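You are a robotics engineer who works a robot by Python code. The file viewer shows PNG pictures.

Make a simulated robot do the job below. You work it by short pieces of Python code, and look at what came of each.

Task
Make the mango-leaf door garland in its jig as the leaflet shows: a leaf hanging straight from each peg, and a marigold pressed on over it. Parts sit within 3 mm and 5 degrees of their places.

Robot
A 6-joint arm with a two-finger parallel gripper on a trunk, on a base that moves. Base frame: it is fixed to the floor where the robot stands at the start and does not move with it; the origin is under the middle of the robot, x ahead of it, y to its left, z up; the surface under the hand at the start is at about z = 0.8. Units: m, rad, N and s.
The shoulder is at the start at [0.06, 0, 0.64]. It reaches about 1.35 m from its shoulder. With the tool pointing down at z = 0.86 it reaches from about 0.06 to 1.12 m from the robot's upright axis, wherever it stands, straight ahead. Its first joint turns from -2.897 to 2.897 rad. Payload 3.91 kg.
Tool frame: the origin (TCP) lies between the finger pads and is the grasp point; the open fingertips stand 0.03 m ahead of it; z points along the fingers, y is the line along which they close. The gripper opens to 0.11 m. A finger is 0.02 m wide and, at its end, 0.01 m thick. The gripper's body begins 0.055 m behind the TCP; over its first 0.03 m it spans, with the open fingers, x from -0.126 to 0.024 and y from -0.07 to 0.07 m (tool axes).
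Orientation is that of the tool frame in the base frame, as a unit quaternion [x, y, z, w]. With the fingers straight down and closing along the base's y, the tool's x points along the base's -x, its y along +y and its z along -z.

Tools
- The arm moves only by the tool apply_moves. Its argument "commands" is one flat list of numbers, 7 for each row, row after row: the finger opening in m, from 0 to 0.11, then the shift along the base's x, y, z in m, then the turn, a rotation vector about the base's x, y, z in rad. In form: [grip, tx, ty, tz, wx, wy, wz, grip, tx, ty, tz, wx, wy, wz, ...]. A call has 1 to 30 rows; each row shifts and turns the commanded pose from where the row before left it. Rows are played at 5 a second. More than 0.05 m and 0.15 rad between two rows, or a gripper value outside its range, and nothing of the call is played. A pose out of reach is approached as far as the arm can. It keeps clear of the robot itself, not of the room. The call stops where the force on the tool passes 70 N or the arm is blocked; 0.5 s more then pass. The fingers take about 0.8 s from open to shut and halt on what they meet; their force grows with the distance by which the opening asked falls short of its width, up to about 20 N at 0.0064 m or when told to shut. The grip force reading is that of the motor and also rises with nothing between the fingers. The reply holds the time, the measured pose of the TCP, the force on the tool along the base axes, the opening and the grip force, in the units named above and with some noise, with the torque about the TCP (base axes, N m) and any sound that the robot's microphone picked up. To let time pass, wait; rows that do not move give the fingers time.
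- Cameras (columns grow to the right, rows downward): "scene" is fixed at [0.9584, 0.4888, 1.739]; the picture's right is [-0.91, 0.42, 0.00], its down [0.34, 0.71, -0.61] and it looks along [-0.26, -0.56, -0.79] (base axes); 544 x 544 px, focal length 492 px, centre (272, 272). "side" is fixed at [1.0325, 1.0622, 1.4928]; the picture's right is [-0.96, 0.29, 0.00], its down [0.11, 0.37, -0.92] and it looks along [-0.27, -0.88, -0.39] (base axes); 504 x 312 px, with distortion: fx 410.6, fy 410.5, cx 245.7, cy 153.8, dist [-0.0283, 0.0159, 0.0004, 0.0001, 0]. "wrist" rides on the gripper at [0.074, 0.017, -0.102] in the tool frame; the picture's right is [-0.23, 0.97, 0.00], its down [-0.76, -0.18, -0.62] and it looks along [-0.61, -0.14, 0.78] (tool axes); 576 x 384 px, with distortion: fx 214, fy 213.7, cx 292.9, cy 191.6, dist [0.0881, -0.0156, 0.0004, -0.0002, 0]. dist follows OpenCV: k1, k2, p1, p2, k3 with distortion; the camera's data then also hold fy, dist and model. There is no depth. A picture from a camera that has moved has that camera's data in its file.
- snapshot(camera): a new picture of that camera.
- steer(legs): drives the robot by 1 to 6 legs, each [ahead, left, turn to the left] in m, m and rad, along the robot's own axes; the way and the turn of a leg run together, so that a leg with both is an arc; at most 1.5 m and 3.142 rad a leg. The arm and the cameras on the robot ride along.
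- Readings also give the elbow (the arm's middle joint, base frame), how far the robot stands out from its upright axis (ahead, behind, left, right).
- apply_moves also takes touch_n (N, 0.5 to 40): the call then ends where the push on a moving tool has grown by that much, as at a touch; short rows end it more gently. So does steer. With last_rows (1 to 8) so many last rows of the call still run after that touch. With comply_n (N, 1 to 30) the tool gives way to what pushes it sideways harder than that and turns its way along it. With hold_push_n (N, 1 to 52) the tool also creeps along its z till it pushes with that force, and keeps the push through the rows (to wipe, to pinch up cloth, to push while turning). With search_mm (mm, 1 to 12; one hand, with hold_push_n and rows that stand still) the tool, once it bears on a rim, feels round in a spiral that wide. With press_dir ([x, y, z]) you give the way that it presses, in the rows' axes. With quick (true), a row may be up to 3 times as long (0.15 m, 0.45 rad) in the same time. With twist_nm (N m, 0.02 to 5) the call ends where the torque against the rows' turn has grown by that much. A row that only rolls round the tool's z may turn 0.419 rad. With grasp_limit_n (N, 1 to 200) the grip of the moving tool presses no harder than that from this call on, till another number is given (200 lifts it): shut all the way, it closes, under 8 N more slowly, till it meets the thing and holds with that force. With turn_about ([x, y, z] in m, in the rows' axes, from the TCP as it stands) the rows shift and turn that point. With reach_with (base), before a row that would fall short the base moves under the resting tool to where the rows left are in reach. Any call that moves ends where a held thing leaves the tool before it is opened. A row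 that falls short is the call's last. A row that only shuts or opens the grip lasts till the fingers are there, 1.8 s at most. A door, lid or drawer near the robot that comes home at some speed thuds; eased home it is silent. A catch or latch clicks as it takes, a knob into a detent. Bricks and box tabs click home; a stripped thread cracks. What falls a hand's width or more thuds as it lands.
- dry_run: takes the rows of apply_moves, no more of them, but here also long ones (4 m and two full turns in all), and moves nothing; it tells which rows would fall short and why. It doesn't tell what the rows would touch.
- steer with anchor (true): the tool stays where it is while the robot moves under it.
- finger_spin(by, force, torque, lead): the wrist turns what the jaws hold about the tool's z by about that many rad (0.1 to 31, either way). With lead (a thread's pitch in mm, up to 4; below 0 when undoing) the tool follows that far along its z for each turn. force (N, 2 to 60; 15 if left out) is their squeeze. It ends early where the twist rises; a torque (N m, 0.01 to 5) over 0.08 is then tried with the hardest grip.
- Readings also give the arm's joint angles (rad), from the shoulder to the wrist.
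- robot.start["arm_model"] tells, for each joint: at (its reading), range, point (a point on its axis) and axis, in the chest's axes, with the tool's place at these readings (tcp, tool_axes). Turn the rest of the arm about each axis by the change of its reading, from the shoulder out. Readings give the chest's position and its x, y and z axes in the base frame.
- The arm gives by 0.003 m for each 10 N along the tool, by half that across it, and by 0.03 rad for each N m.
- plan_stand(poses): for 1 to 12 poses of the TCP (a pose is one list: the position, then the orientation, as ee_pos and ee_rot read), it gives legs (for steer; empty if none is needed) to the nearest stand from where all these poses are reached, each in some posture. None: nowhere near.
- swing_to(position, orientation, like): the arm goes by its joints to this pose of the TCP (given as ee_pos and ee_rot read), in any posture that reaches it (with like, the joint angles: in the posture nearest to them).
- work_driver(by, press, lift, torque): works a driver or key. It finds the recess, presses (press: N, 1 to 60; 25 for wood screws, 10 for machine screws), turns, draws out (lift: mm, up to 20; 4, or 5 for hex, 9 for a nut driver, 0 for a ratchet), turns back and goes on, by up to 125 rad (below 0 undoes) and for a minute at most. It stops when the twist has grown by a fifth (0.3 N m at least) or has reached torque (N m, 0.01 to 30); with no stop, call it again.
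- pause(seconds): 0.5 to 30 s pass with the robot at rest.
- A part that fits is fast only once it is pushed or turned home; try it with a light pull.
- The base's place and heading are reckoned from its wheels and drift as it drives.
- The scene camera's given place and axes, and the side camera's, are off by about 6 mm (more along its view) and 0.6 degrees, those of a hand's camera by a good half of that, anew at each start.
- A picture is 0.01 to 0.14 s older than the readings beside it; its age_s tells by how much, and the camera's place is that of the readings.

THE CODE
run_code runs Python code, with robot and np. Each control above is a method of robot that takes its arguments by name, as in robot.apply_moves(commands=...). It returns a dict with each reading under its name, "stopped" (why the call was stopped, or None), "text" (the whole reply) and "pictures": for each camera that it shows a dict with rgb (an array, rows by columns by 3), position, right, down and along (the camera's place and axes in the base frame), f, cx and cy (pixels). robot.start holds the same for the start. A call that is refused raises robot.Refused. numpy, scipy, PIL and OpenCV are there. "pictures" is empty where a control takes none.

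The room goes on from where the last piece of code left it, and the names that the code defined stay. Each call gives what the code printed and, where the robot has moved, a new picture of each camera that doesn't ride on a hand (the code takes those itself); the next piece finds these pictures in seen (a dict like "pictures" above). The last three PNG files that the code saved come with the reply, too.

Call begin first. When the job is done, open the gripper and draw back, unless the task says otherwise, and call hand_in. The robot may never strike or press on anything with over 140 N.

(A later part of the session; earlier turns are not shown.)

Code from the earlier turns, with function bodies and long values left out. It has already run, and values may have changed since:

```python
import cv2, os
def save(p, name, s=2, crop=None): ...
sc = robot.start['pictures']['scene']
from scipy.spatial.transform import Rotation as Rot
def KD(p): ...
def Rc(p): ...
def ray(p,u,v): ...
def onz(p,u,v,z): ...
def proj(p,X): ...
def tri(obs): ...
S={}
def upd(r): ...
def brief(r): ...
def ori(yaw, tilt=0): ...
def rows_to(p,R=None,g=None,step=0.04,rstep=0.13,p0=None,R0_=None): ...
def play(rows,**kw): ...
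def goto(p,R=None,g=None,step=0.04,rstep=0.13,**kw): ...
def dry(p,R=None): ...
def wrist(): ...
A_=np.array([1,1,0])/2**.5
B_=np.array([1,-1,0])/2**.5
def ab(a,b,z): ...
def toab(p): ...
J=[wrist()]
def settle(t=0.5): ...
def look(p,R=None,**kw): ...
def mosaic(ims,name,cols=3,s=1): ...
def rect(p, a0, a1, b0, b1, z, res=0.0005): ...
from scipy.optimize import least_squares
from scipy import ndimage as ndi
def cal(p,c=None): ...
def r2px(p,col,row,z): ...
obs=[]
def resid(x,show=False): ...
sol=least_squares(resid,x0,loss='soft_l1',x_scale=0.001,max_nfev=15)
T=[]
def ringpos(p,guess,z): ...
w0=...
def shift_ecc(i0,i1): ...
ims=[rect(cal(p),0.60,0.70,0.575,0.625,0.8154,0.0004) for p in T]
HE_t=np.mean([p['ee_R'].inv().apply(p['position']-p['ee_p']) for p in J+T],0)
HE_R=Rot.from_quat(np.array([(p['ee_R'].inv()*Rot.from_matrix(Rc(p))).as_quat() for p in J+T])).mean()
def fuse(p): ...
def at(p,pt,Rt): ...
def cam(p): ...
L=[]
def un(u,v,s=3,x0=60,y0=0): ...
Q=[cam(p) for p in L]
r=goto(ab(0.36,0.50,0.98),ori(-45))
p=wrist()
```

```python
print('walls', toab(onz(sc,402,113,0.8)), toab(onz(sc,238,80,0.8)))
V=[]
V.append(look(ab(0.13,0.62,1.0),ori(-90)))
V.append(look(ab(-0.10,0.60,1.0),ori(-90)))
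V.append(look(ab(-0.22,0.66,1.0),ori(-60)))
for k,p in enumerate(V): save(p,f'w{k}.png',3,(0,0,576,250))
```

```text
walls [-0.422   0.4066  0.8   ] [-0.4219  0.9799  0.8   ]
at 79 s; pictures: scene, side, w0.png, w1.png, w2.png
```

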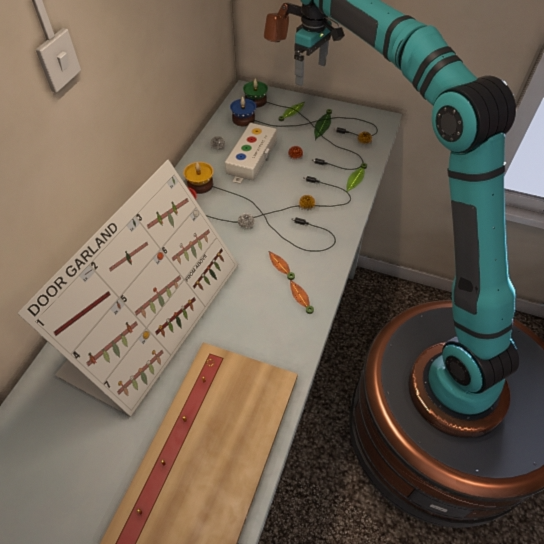

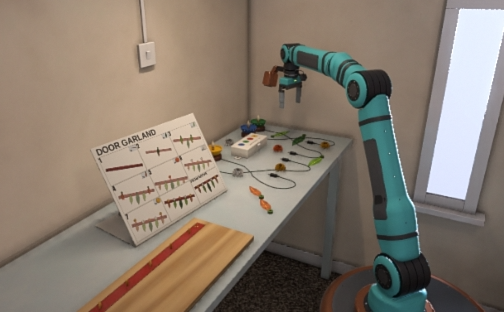

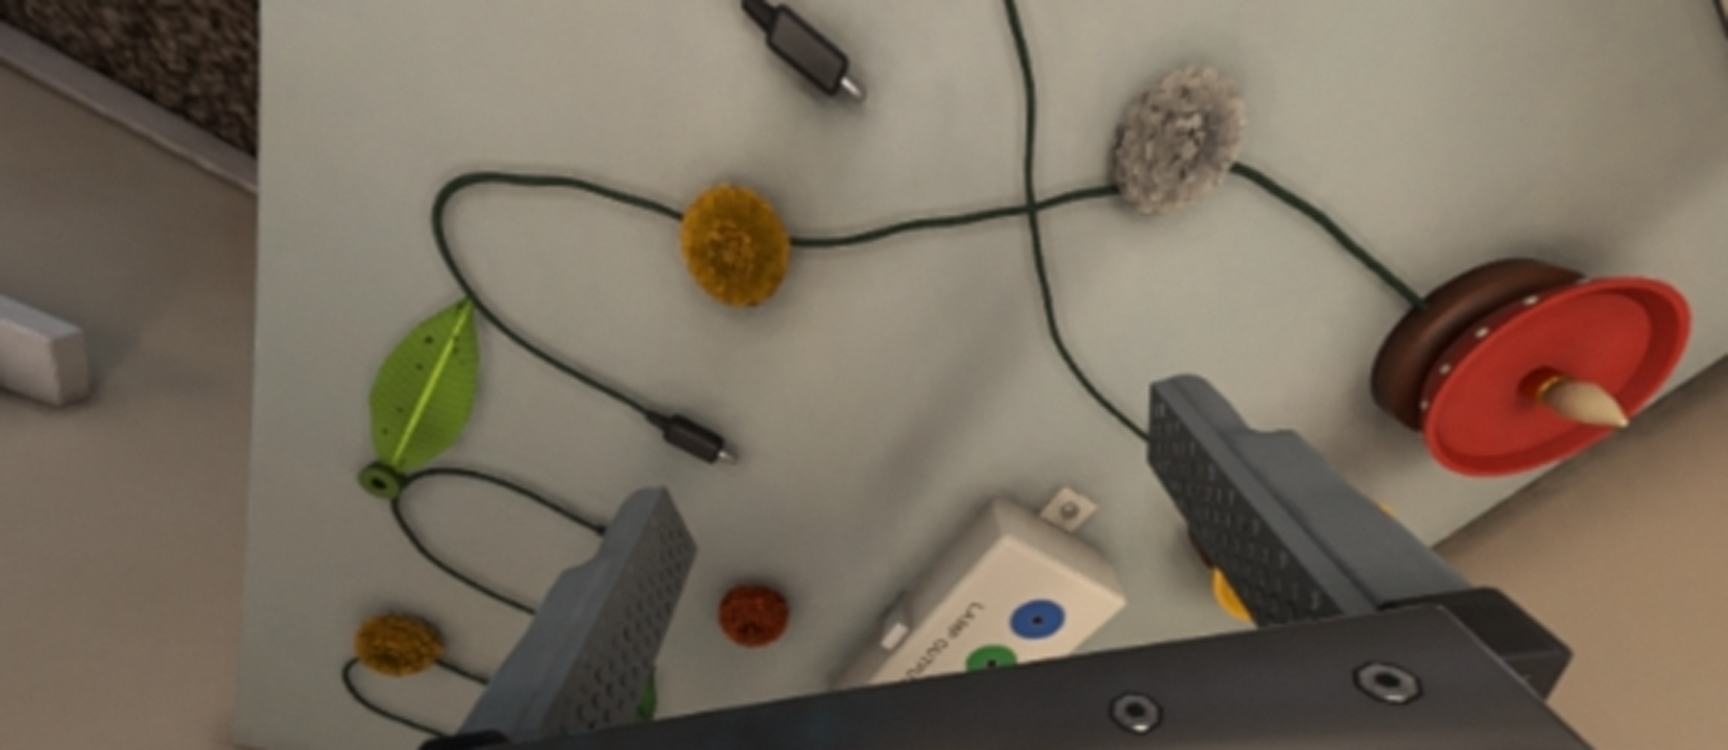

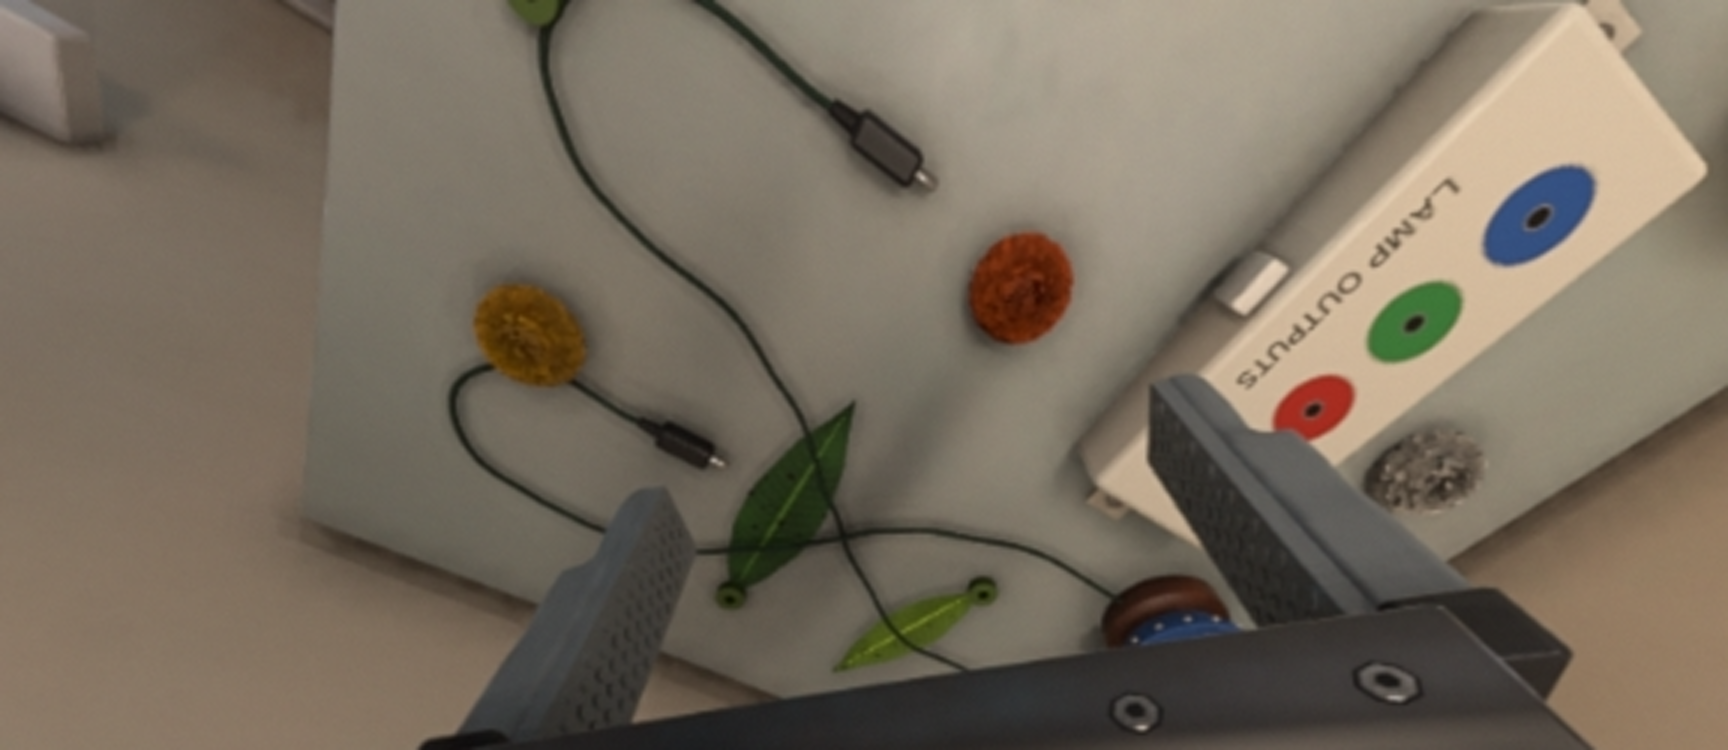

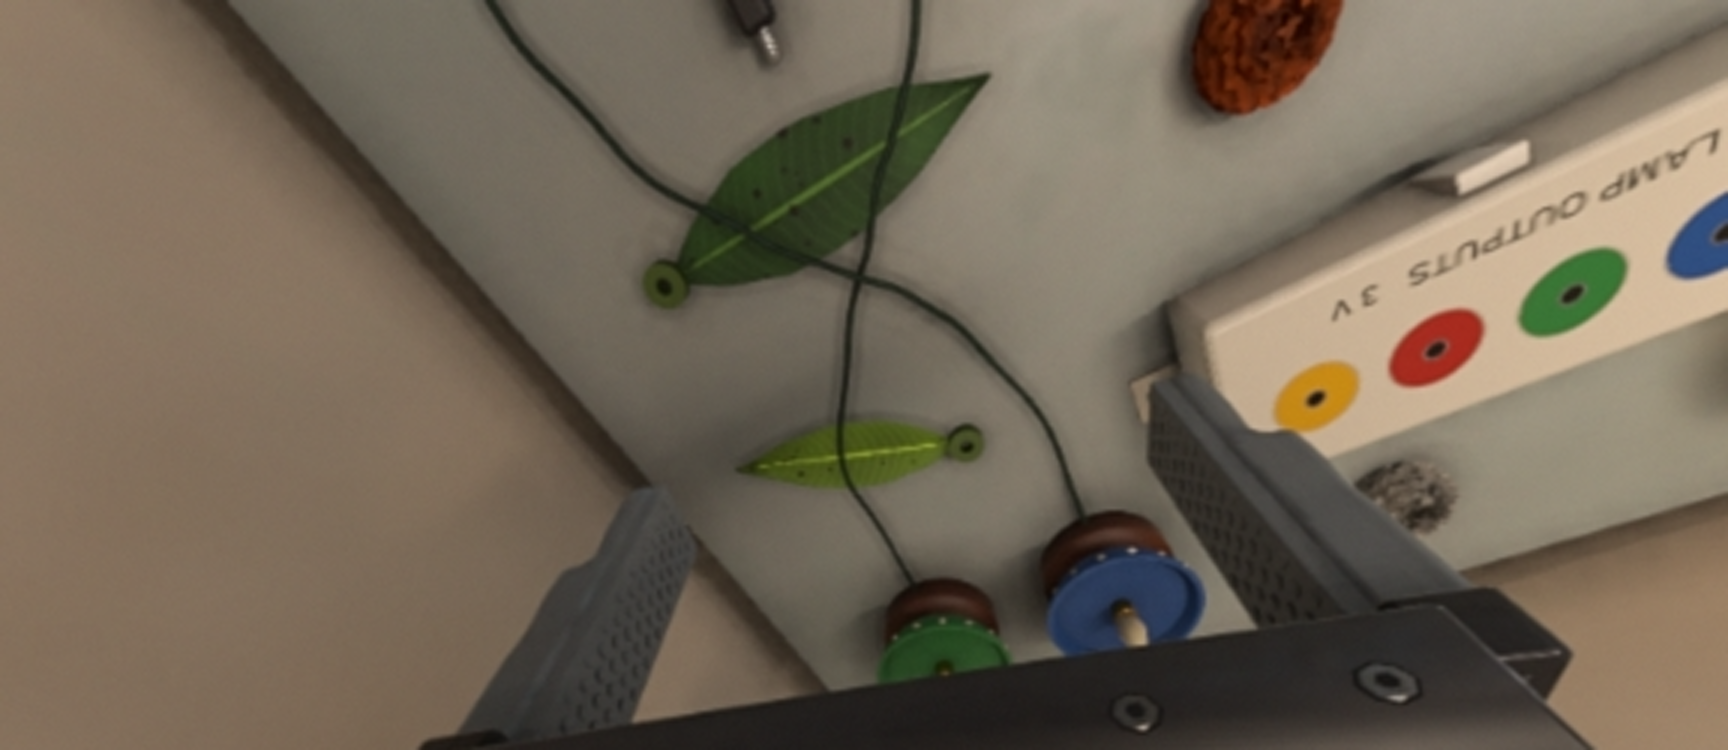

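```python
def grid(im,a0,a1,b0,b1,res,step=0.05):
    im=np.ascontiguousarray(im)
    for a in np.arange(np.ceil(a0/step)*step,a1,step):
        c=int(round((a1-a)/res)); cv2.line(im,(c,0),(c,12),(255,255,255),1); cv2.putText(im,f'{a:.2f}',(c-18,26),0,0.45,(255,255,0),1)
    for b in np.arange(np.ceil(b0/step)*step,b1,step):
        c=int(round((b1-b)/res)); cv2.line(im,(0,c),(12,c),(255,255,255),1); cv2.putText(im,f'{b:.2f}',(14,c+4),0,0.45,(255,255,0),1)
    return im
bx=(-0.50,0.25,0.38,1.02)
for k,p in enumerate(V): save(grid(rect(cam(p),*bx,0.803,0.0007),*bx,0.0007),f'w{k}.png',1)
```

```text
at 79 s; pictures: w0.png, w1.png, w2.png
```

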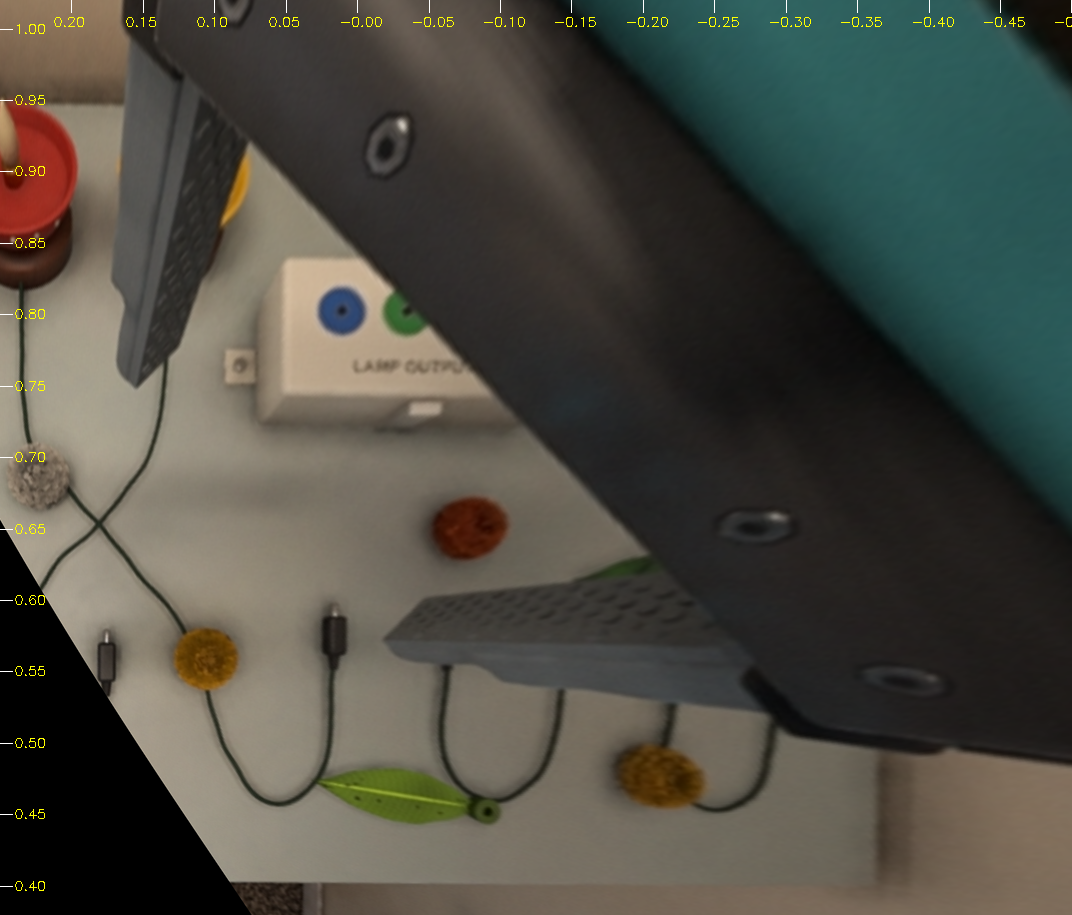

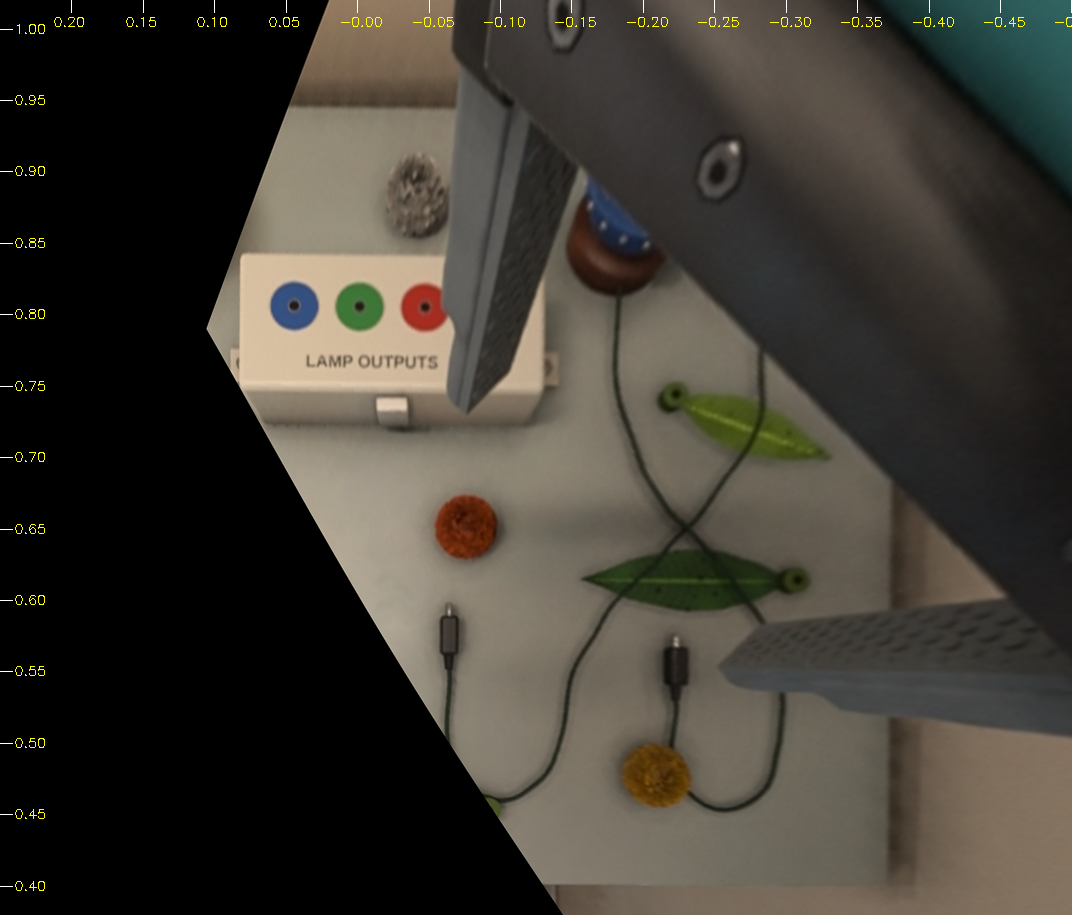

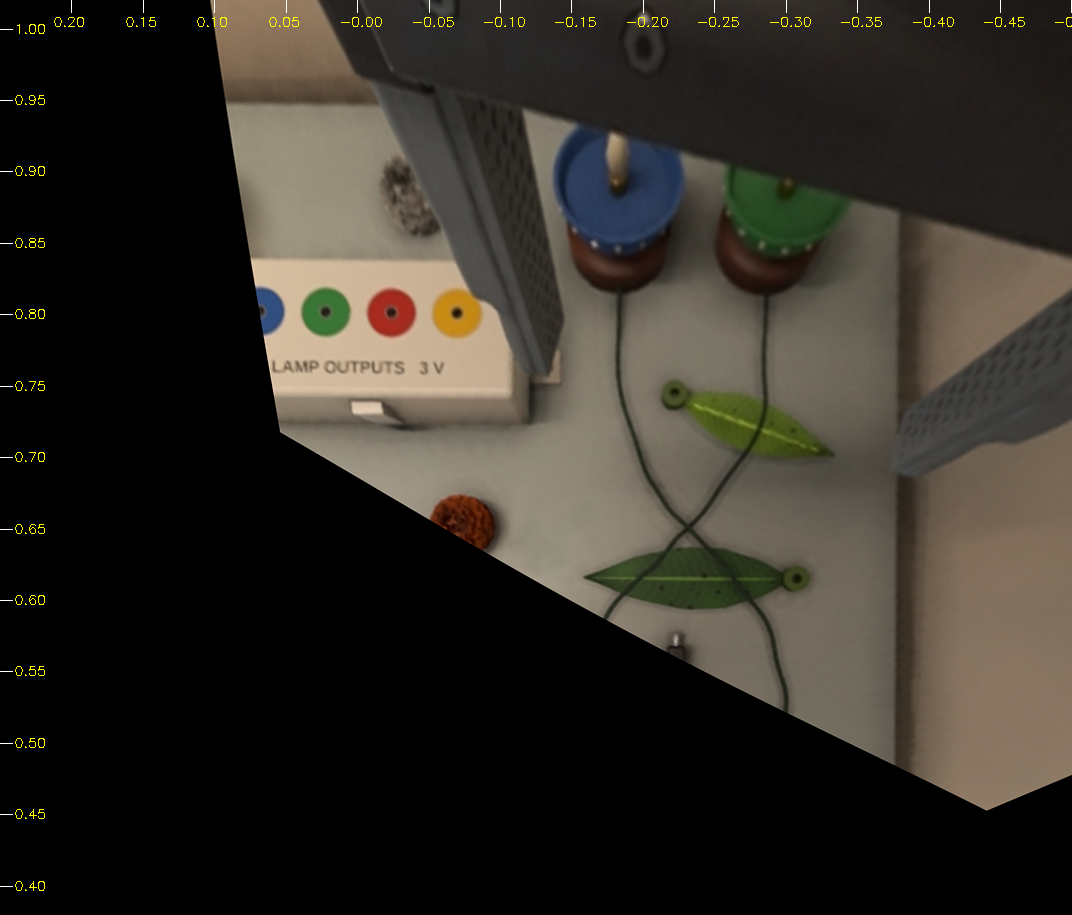

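```python
goto(ab(0.10,0.58,1.0),ori(-45)); goto(ab(0.50,0.54,0.93),ori(-45)); settle()
def grip(g,n=1,**kw):
    r=play([[g,0,0,0,0,0,0]]*n,**kw); return r
F=[]
for g in (0.11,0.06,0.03,0.018):
    grip(g); r=settle(); p=wrist(); p['open']=r['opening']; F.append(p); print(r['opening'])
def tool2px(p,Xt):
    q=cal(at(p,np.zeros(3),Rot.identity())); return proj(q,Xt)
ims=[]
for p in F:
    s=6; x0,y0=190,105
    im=cv2.resize(np.clip(p['rgb'][y0:215,x0:420].astype(float)*1.3,0,255).astype(np.uint8),None,fx=s,fy=s,interpolation=cv2.INTER_CUBIC)
    for sy in(-1,1):
        for sx in(-1,1):
            u,v=tool2px(p,[sx*0.01,sy*p['open']/2,0.03])[0]
            cv2.circle(im,(int((u-x0+.5)*s-.5),int((v-y0+.5)*s-.5)),3,(255,0,0),-1)
    ims.append(im)
mosaic(ims[:2],'w0.png',1); mosaic(ims[2:],'w1.png',1)
```

```text
0.1099
0.06
0.0299
0.0182
at 90 s; pictures: scene, side, w0.png, w1.png
```

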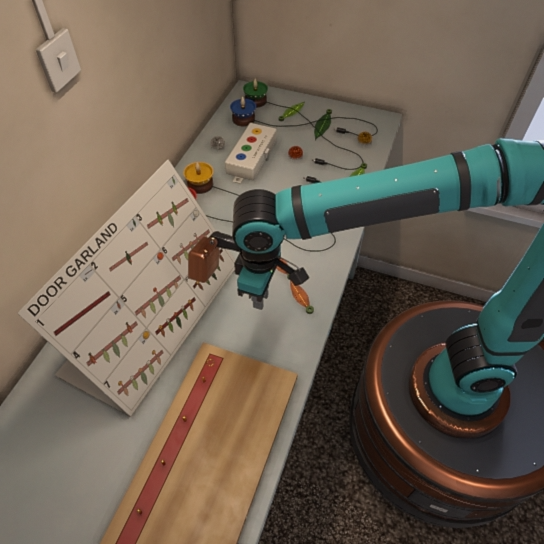

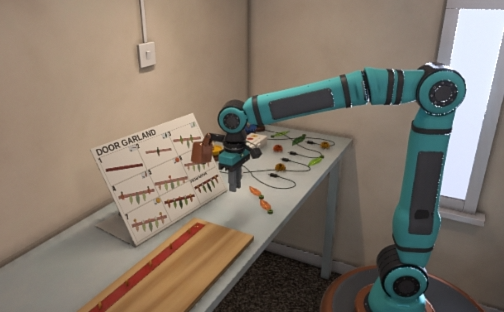

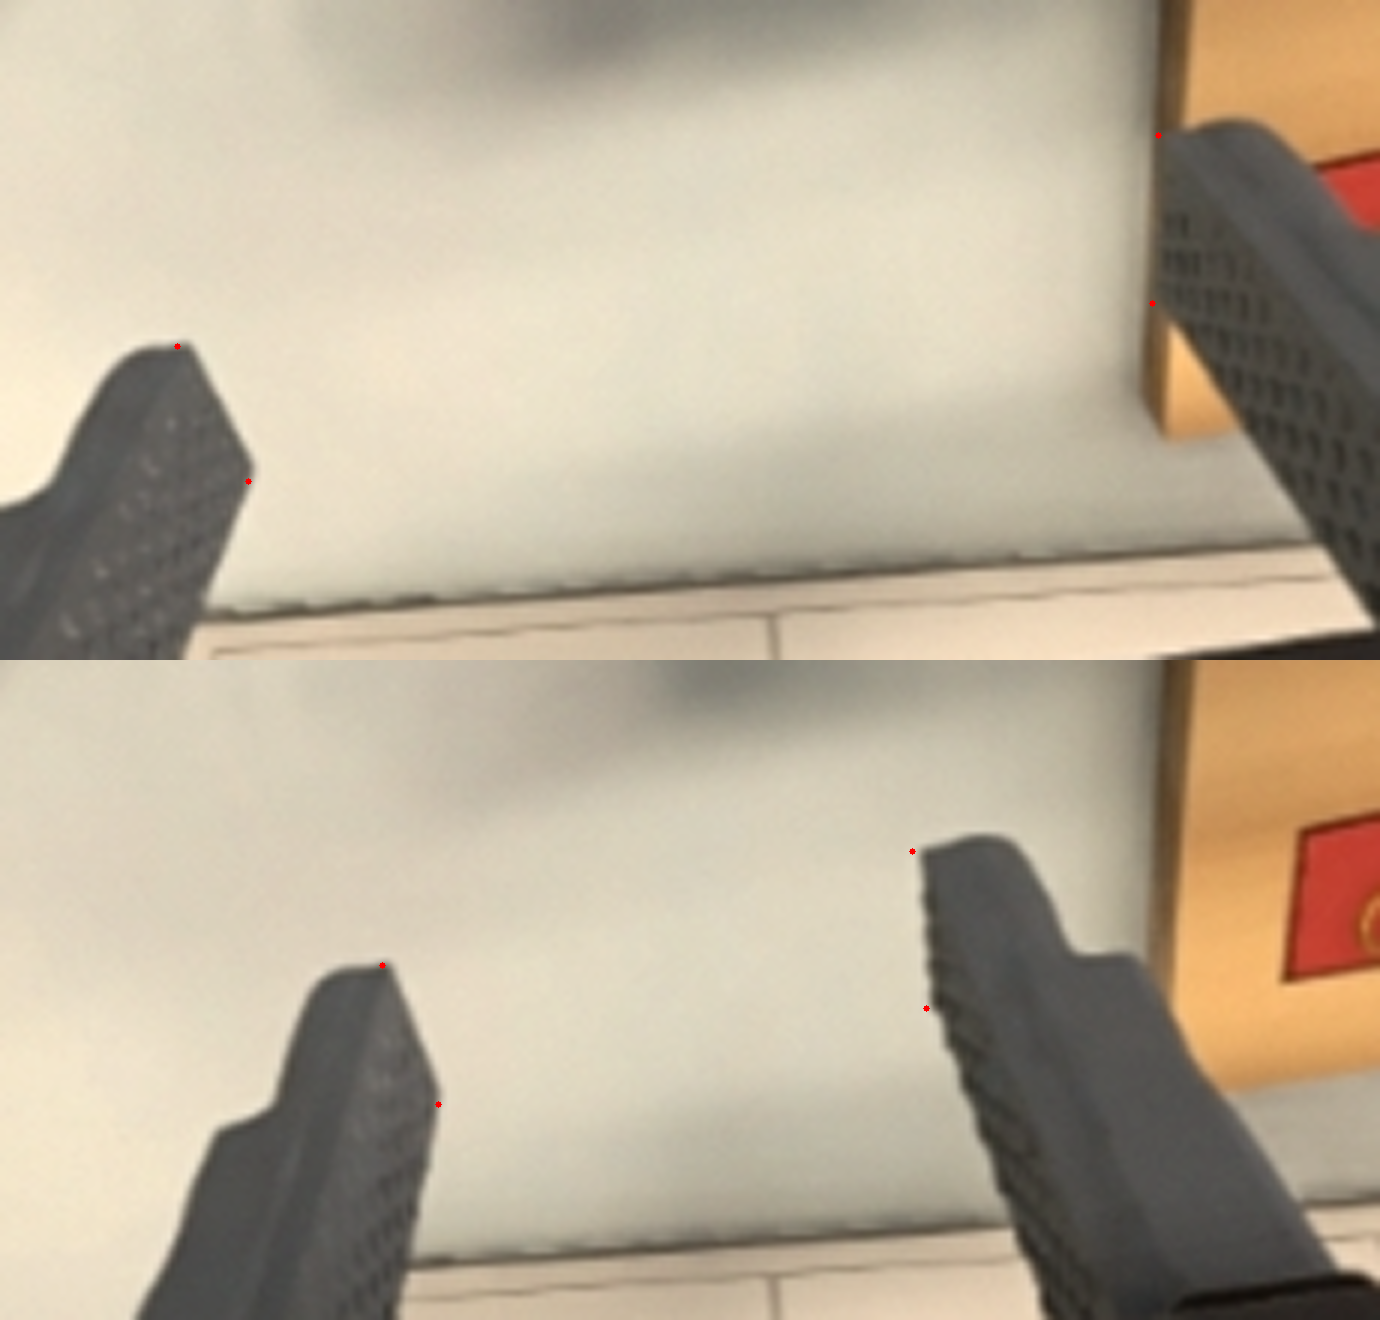

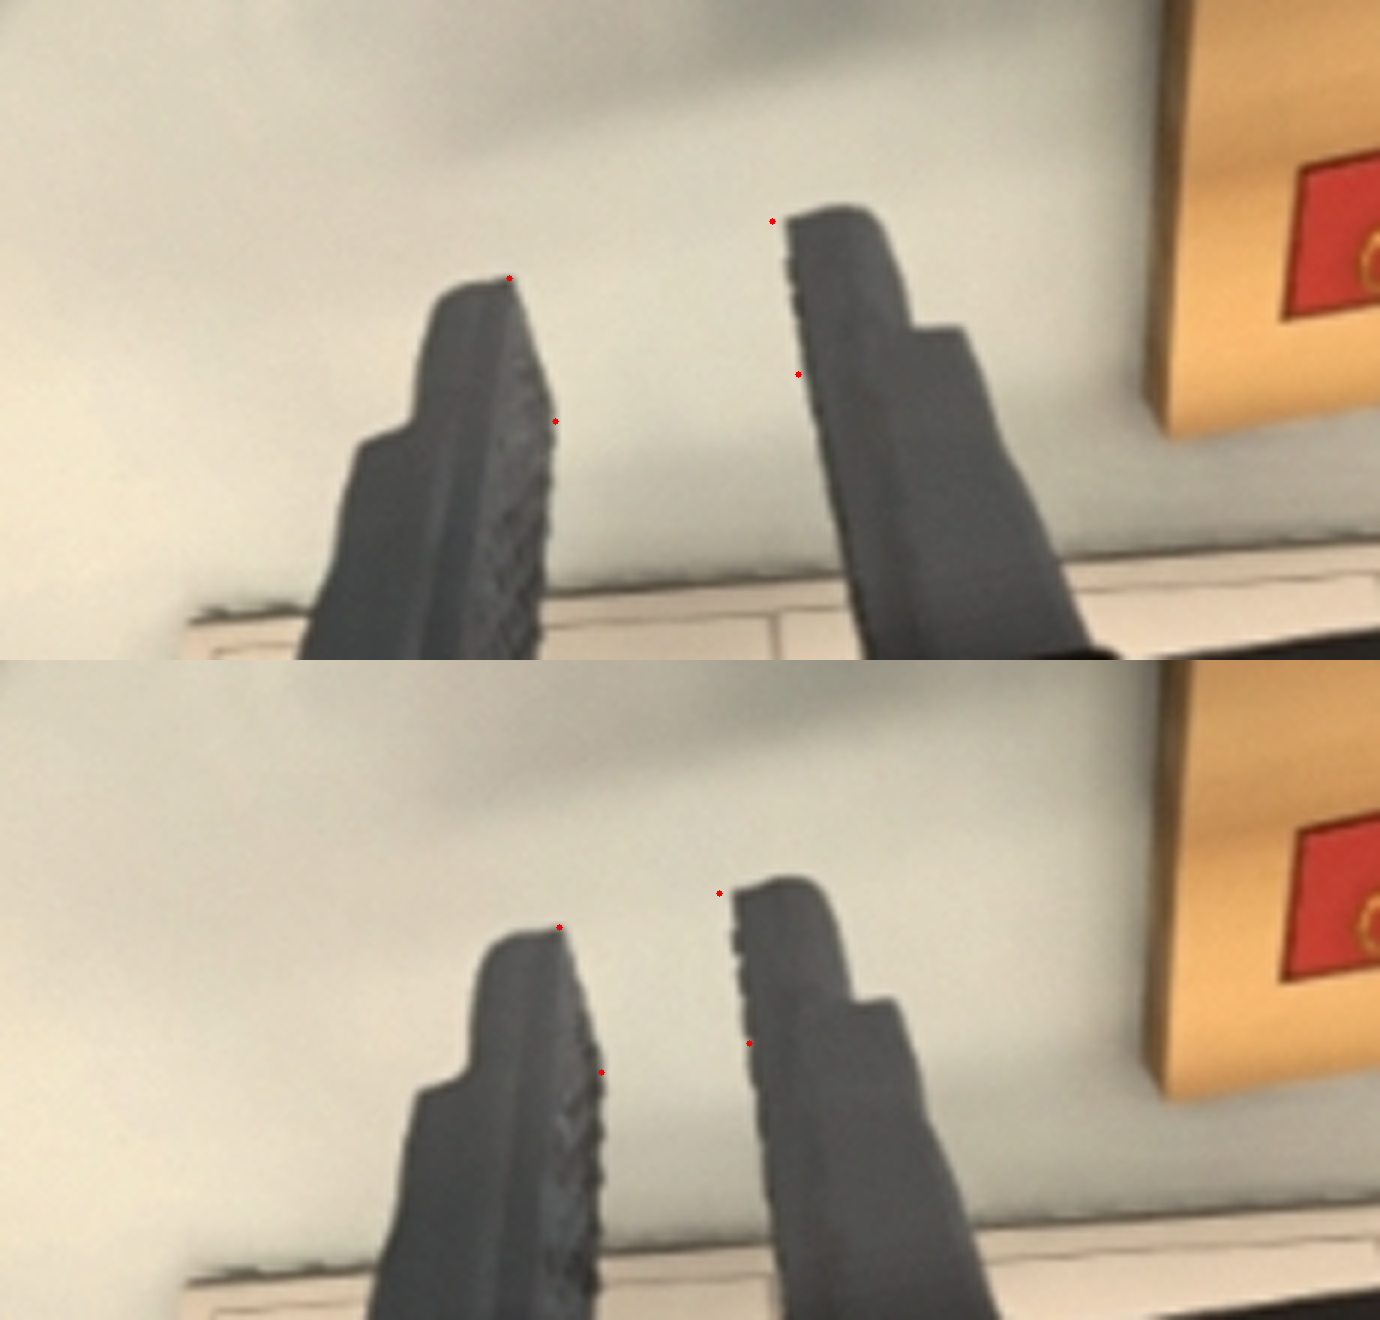

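```python
def touch(dz=0.03,n=2.0,step=0.002,d=(0,0,-1),**kw):
    d=np.array(d,float); k=int(np.ceil(dz/step))
    r=upd(robot.apply_moves(commands=[float(x) for x in [S['g'],*(d*step),0,0,0]*k],touch_n=n,**kw)); return r
TT=[]
for (a,b,z) in [(0.51,0.54,0.845),(0.82,0.54,0.86)]:
    goto(ab(a,b,0.90),ori(-45)); goto(ab(a,b,z),ori(-45)); r0=settle()
    r=touch(0.024,2.0,0.0015); print(r['stopped'],toab(S['p']),r['wrist_force'])
    r=settle(); p=wrist(); TT.append(p); print(toab(S['p']),toab(fuse(p)['tp']),r['mean force'],r0['mean force'])
    goto(ab(a,b,0.90),ori(-45))
```

```text
stopped in row 13: the force on the tool changed by as much as was asked; the commanded pose now lies on the row's line, as far along as the tool got [0.5092 0.538  0.8305] [-0.4, 0.4, 0.9]
[0.5092 0.538  0.8305] [0.5099 0.5387 0.8304] [0.06, 1.01, 0.48] [-0.17, 0.41, -0.29]
stopped in row 13: the force on the tool changed by as much as was asked; the commanded pose now lies on the row's line, as far along as the tool got [0.8216 0.5395 0.8472] [0.8, -0.4, 0.9]
[0.8216 0.5393 0.8472] [0.8204 0.5393 0.8471] [0.28, -1.06, 1.0] [0.05, 0.3, 0.15]
at 105 s; pictures: scene, side
```

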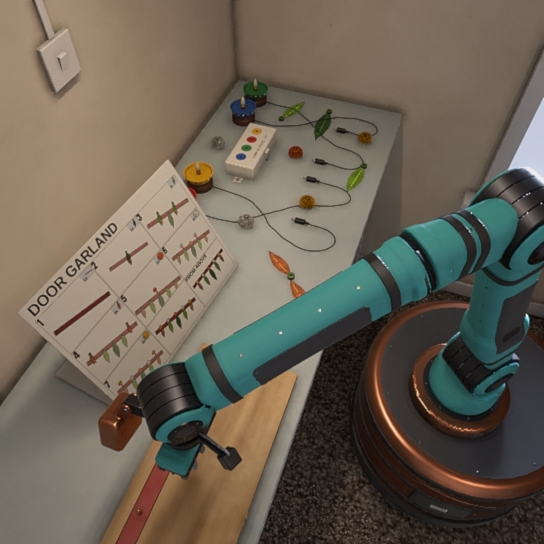

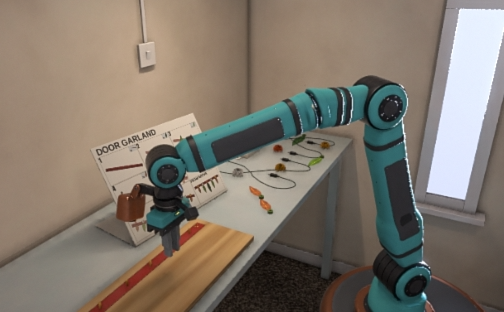

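```python
fo=[(0.1099,-1,1,190,343),(0.1099,1,1,1160,133),(0.1099,-1,-1,253,468),(0.06,-1,1,391,302),(0.06,1,1,921,190),(0.06,-1,-1,440,433),
    (0.0299,-1,1,513,275),(0.0299,1,1,785,218),(0.0299,-1,-1,555,412),(0.0182,-1,1,563,267),(0.0182,1,1,733,230),(0.0182,-1,-1,602,402),(0.1099,1,-1,1157,292)]
JF=[fuse(p) for p in J]; q00=at(J[0],np.zeros(3),Rot.identity())
def resid2(x):
    c=x[:6]; ac,bc,th,z0,L_,W,ra,rb,sa,sb,fw,fd,fz=x[6:19]; dv=x[19:].reshape(-1,6)
    Q=[cal(at(p,p['tp']+d[:3],Rot.from_rotvec(d[3:])*p['tR']),c) for p,d in zip(JF,dv)]; out=[]
    for i in range(len(J)):
        o=toab(Q[i]['position']); D=(NR[i]@Rc(Q[i]).T); D=np.stack([D@A_,D@B_,D[:,2]],1)
        t=(z0+sa*(o[0]-ac)+sb*(o[1]-bc)-o[2])/(D[:,2]-sa*D[:,0]-sb*D[:,1]); X=o+t[:,None]*D
        s=(X[:,0]-ac)*np.cos(th)+(X[:,1]-bc)*np.sin(th); w=-(X[:,0]-ac)*np.sin(th)+(X[:,1]-bc)*np.cos(th)
        k=214/t*abs(D[:,2])**.5/0.4
        for nm,s_,w_,k_ in zip(NM[i],s,w,k):
            e={'far':[w_-W],'near':[w_+W],'endR':[s_-L_],'endL':[s_+L_],'gL':[2*(s_+ra),2*(w_-rb)],'gR':[2*(s_-ra),2*(w_-rb)]}[nm]
            out+=[k_*v for v in e]
    q=cal(q00,c)
    for op,sy,sx,u,v in fo: out+=list((proj(q,[sx*fw,sy*(op/2+fd),fz])[0]-un(u,v,6,190,105))/0.5)
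    out+=list(c[:3]/0.004)+list(c[3:]/0.007)+[sa/0.002,sb/0.002,(z0-0.8168)/0.0005,(fz-0.03)/0.0005]+list((dv/np.array([.0005]*3+[.0012]*3)).ravel())
    return np.array(out)
def nray(p,u,v):
    o,d=ray(p,u,v); return d@Rc(p)
NR=[np.array([nray(J[i],*o[2]) for o in obs if o[0]==i]) for i in range(len(J))]; NM=[[o[1] for o in obs if o[0]==i] for i in range(len(J))]
x0=np.r_[sol.x[:16],0.0095,0.0005,0.03,np.zeros(60)]
sol2=least_squares(resid2,x0,x_scale=0.001,max_nfev=20)
print(sol2.x[:6]*1000,sol2.x[6:19]); print(sol2.x[19:].reshape(-1,6)*1000); print(np.std(sol2.fun),np.abs(sol2.fun).max())
print(np.sqrt(np.diag(np.linalg.inv(sol2.jac.T@sol2.jac)))[:19]*1000)
print(sol2.fun[-60-10-26:-70].reshape(-1,2)*0.5)
CAL=sol2.x[:6].copy()
JQ=[cal(at(p,p['tp']+d[:3],Rot.from_rotvec(d[3:])*p['tR'])) for p,d in zip(JF,sol2.x[19:].reshape(-1,6))]
mosaic([rect(q,0.60,1.08,0.58,0.63,0.834,0.00035) for q in JQ],'m.png',1)
```

```text
[-5.187   1.5047 -3.3704 -5.4816 -0.8073 -0.1832] [ 0.8366  0.6006  0.0083  0.8169  0.2292  0.0148  0.2126  0.0054 -0.0003  0.0006  0.0096  0.0009  0.0301]
[[ 0.3798  0.0388  0.0144 -0.0779 -0.2421  1.4555]
 [ 0.3455 -0.4305  0.1372 -0.2375 -0.1209 -0.1653]
 [-0.2743 -0.1468 -0.4637 -0.334   0.4142  0.4293]
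 [-0.1992  0.2027  0.1937  0.0443  0.2316 -0.518 ]
 [ 0.2125 -0.216   0.2094 -0.1556 -0.0372  0.0581]
 [ 0.5675  0.6306 -0.6506  0.6445 -0.3191 -0.0599]
 [-1.0051 -0.3643  0.1611 -0.1145  0.5254 -0.2144]
 [-0.1385  0.141   0.3446  0.2707 -0.1216 -0.3369]
 [-0.1374  0.1396 -0.1107 -0.0764  0.068  -0.5161]
 [ 0.2492  0.0049  0.0895  0.1652 -0.3265 -0.1499]]
0.5336652553167524 4.338884381565288
[0.2971 0.5362 0.7241 2.5741 1.6265 1.4878 0.3112 0.1758 1.6905 0.4321 0.5875 0.0547 0.5097 0.1184 1.1681 1.9062 0.1247 0.1678 0.4308]
[[-0.117   0.0234]
 [ 0.2239  0.2931]
 [ 0.3128  0.1239]
 [-0.3349  0.0693]
 [-0.0466 -0.2295]
 [ 0.0947  0.0156]
 [-0.0537  0.2759]
 [-0.1478  0.1003]
 [ 0.0861 -0.1982]
 [-0.2348 -0.1086]
 [-0.0914 -0.0316]
 [-0.1759 -0.0071]
 [-0.3764 -0.0025]]
at 105 s; pictures: m.png
```

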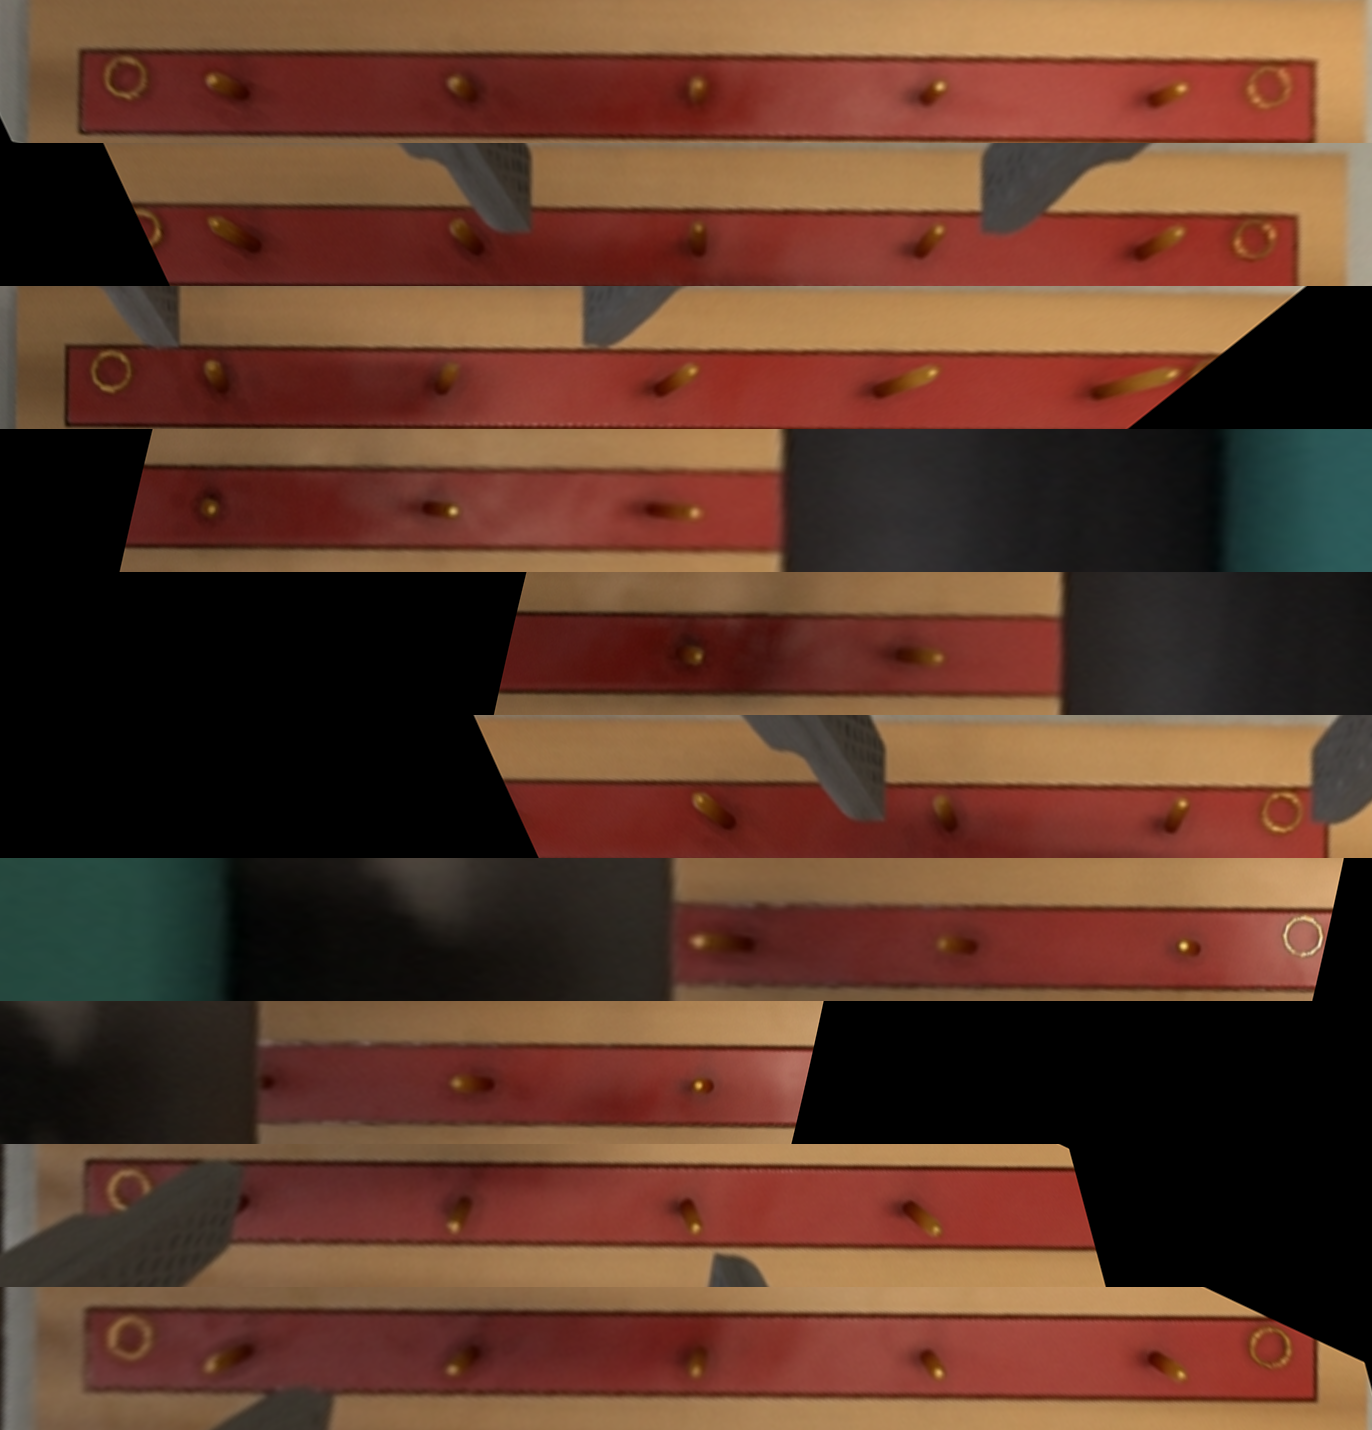

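```python
JC=sol2.x[6:9].copy(); ZB=0.817; ZT=0.8005
def peg(k,z=ZB): s=(k-3)*0.085; return ab(JC[0]+s*np.cos(JC[2]),JC[1]+s*np.sin(JC[2]),z)
def place_pt(P,Xt,R): return np.array(P)-R.apply(Xt)
CT=np.array([-0.0096,0,0.03])
grip(0.044)
goto(ab(0.75,0.54,1.02),ori(-20))
goto(ab(0.35,0.50,1.02),ori(0))
goto(ab(0.0,0.58,1.02),ori(30,-10))
Rg=ori(45,-20)
print(dry(place_pt(ab(-0.301,0.615,0.802),CT,Rg),Rg))
r=goto(place_pt(ab(-0.27,0.615,0.90),CT,Rg),Rg); r=settle(); print(r['text'])
D0=wrist(); save(D0,'w.png',3,(0,0,576,250))
```

```text
every row is in reach
t: 114.9
ee_pos: [0.243, -0.6249, 0.931]
ee_rot: [-0.375, 0.911, -0.065, -0.162]
wrist_force: [0.5, 0.2, 0.2]
mean force: [-0.27, 0.26, -0.01]
moment: [-0.03, -0.03, -0.01]
opening: 0.0439
grasp_force: 0.2
joint angles: [1.518, 0.302, 0.0, 1.471, -0.286, 1.143, -2.208]
elbow: [0.2633, -0.0276, 1.1914]
robot x, y, heading: [0.1893, 0.1966, 0.004]
stands out: [0.305, 0.305, 0.305, 0.861]
chest position: [0.2492, 0.1913, 0.6393]
chest axes: [[1.0, 0.0045, -0.0011], [-0.0045, 1.0, 0.0035], [0.0011, -0.0035, 1.0]]
at 115 s; pictures: scene, side, w.png
```

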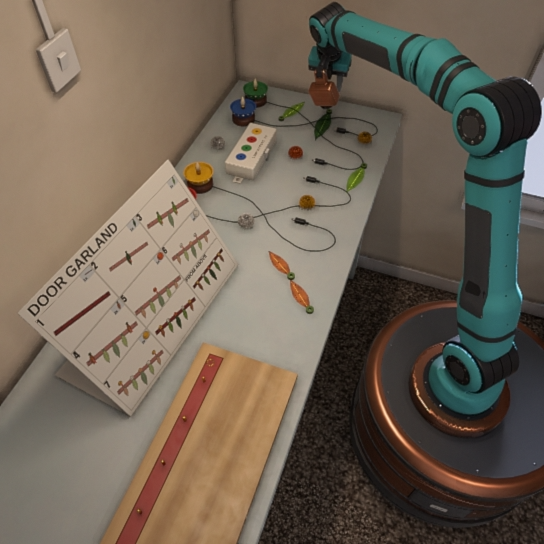

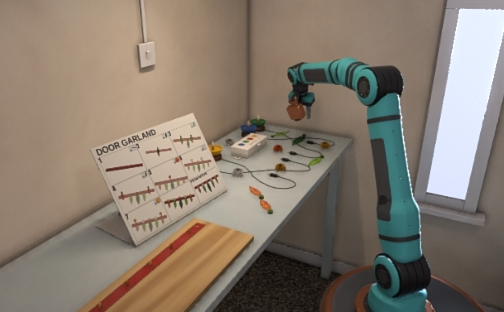

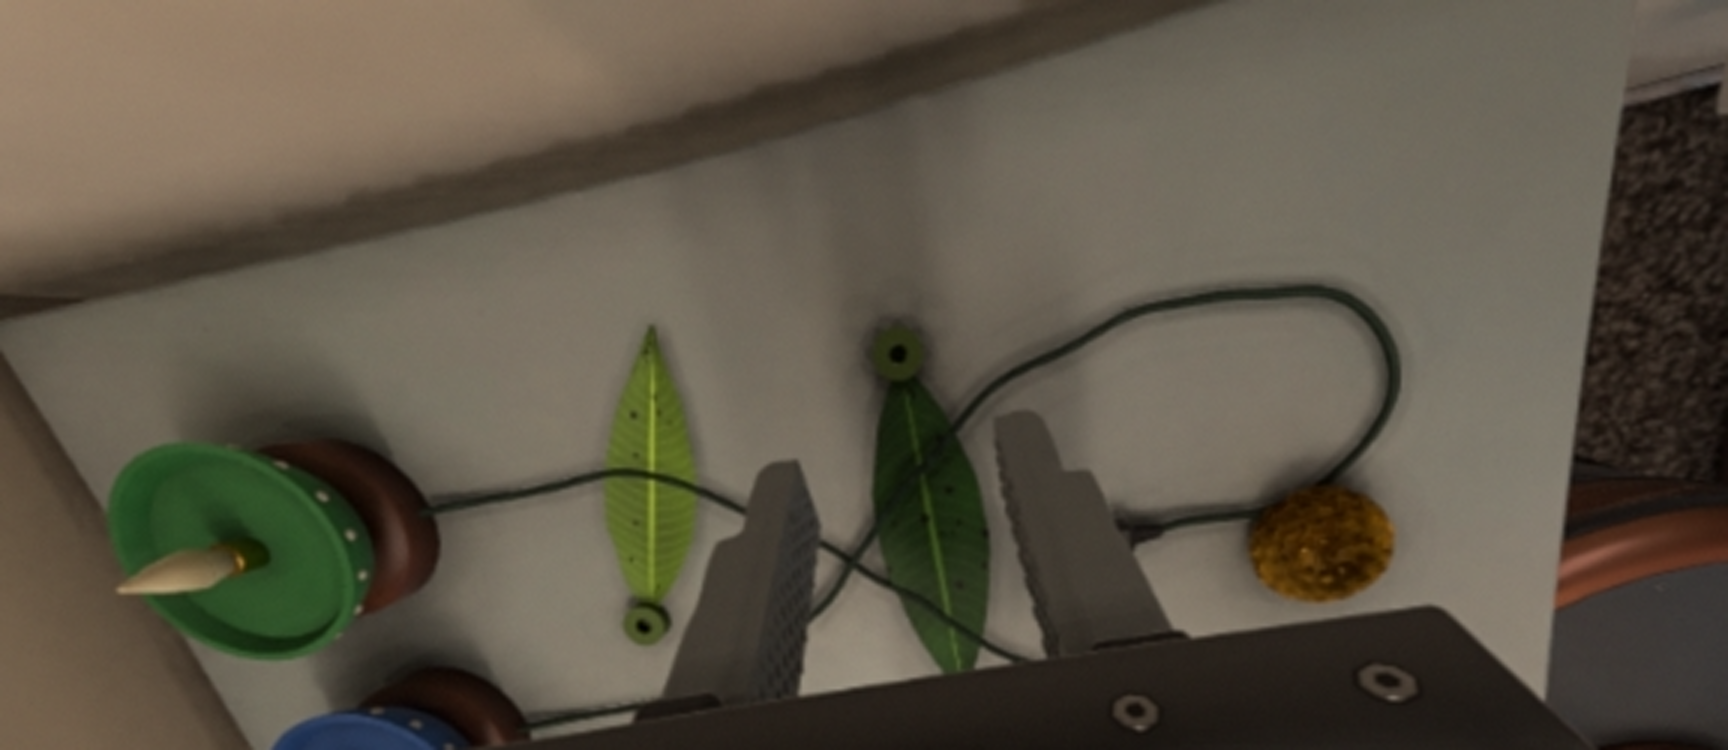

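```python
def lineaz(p,u,v):
    o,d=ray(cam(p),u,v); o=toab(o); d=toab(d); return o,d
for p,(u,v) in ((D0,(700/3,107/3)),(D0,(1000/3,28/3)),(V[2],(400/3,165/3)),(V[1],(430/3,575/3))):
    o,d=lineaz(p,u,v); print([round(o[0]+d[0]*(z-o[2])/d[2],4) for z in (0.80,0.78,0.76,0.74)])
def crop_top(q,c,z,half=0.03,res=0.0001):
    return rect(q,c[0]-half,c[0]+half,c[1]-half,c[1]+half,z,res)
def gain(im,t=150):
    im=im.astype(float); return np.clip(im*t/np.percentile(im,75),0,255).astype(np.uint8)
def ringfit(q,c,z,R=0.009,search=0.005):
    res=0.0002; half=0.02
    im=crop_top(q,c,z,half,res).astype(float)
    G=ndi.gaussian_filter(im[...,1]-0.8*im[...,2],1.0)   # bright on the ring's top face
    n=60; yy,xx=np.mgrid[-n:n+1,-n:n+1]*res; rr=np.hypot(xx,yy)
    def band(r0,r1): m=((rr>=r0)&(rr<r1)).astype(float); return m/m.sum()
    k=2*band(0.004,R-0.0003)-1.3*band(R+0.0005,R+0.0025)-0.7*band(0.0015,0.0028)
    s=cv2.filter2D(G,-1,k); m=int(search/res); h=int(round(half/res))
    w=s[h-m:h+m+1,h-m:h+m+1]; i,j=np.unravel_index(np.argmax(w),w.shape)
    return np.array([c[0]-(j-m)*res,c[1]-(i-m)*res])
def show(q,c,z,circles=(0.009,0.0033),half=0.03,res=0.0001,extra=()):
    im=np.ascontiguousarray(gain(crop_top(q,c,z,half,res))); h=int(round(half/res))
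    for r in circles:
        for t in np.arange(0,6.28,0.26): cv2.circle(im,(int(round(h+r/res*np.cos(t))),int(round(h+r/res*np.sin(t)))),1,(255,255,0),-1)
    for e,col in extra: cv2.drawMarker(im,(int(round(h-(e[0]-c[0])/res)),int(round(h-(e[1]-c[1])/res))),col,cv2.MARKER_CROSS,16,1)
    return im
q=cam(D0); c=ringfit(q,(-0.306,0.615),0.8085); print(c)
c2=ringfit(cam(V[2]),(-0.306,0.615),0.8085); print(c2)
print(toab(onz(cam(V[2]),990/3-.33,73/3-.33,0.803)), toab(onz(q,955/3-.33,660/3-.33,0.803)))
mosaic([show(q,c,0.8085),show(cam(V[2]),c2,0.8085)],'m.png',2)
```

```text
[np.float64(-0.3944), np.float64(-0.4014), np.float64(-0.4083), np.float64(-0.4153)]
[np.float64(-0.3905), np.float64(-0.3972), np.float64(-0.4038), np.float64(-0.4105)]
[np.float64(-0.3712), np.float64(-0.3832), np.float64(-0.3953), np.float64(-0.4073)]
[np.float64(-0.389), np.float64(-0.4121), np.float64(-0.4352), np.float64(-0.4583)]
[-0.3072  0.6142]
[-0.307   0.6148]
[-0.1581  0.6156  0.803 ] [-0.1799  0.6162  0.803 ]
at 115 s; pictures: m.png
```

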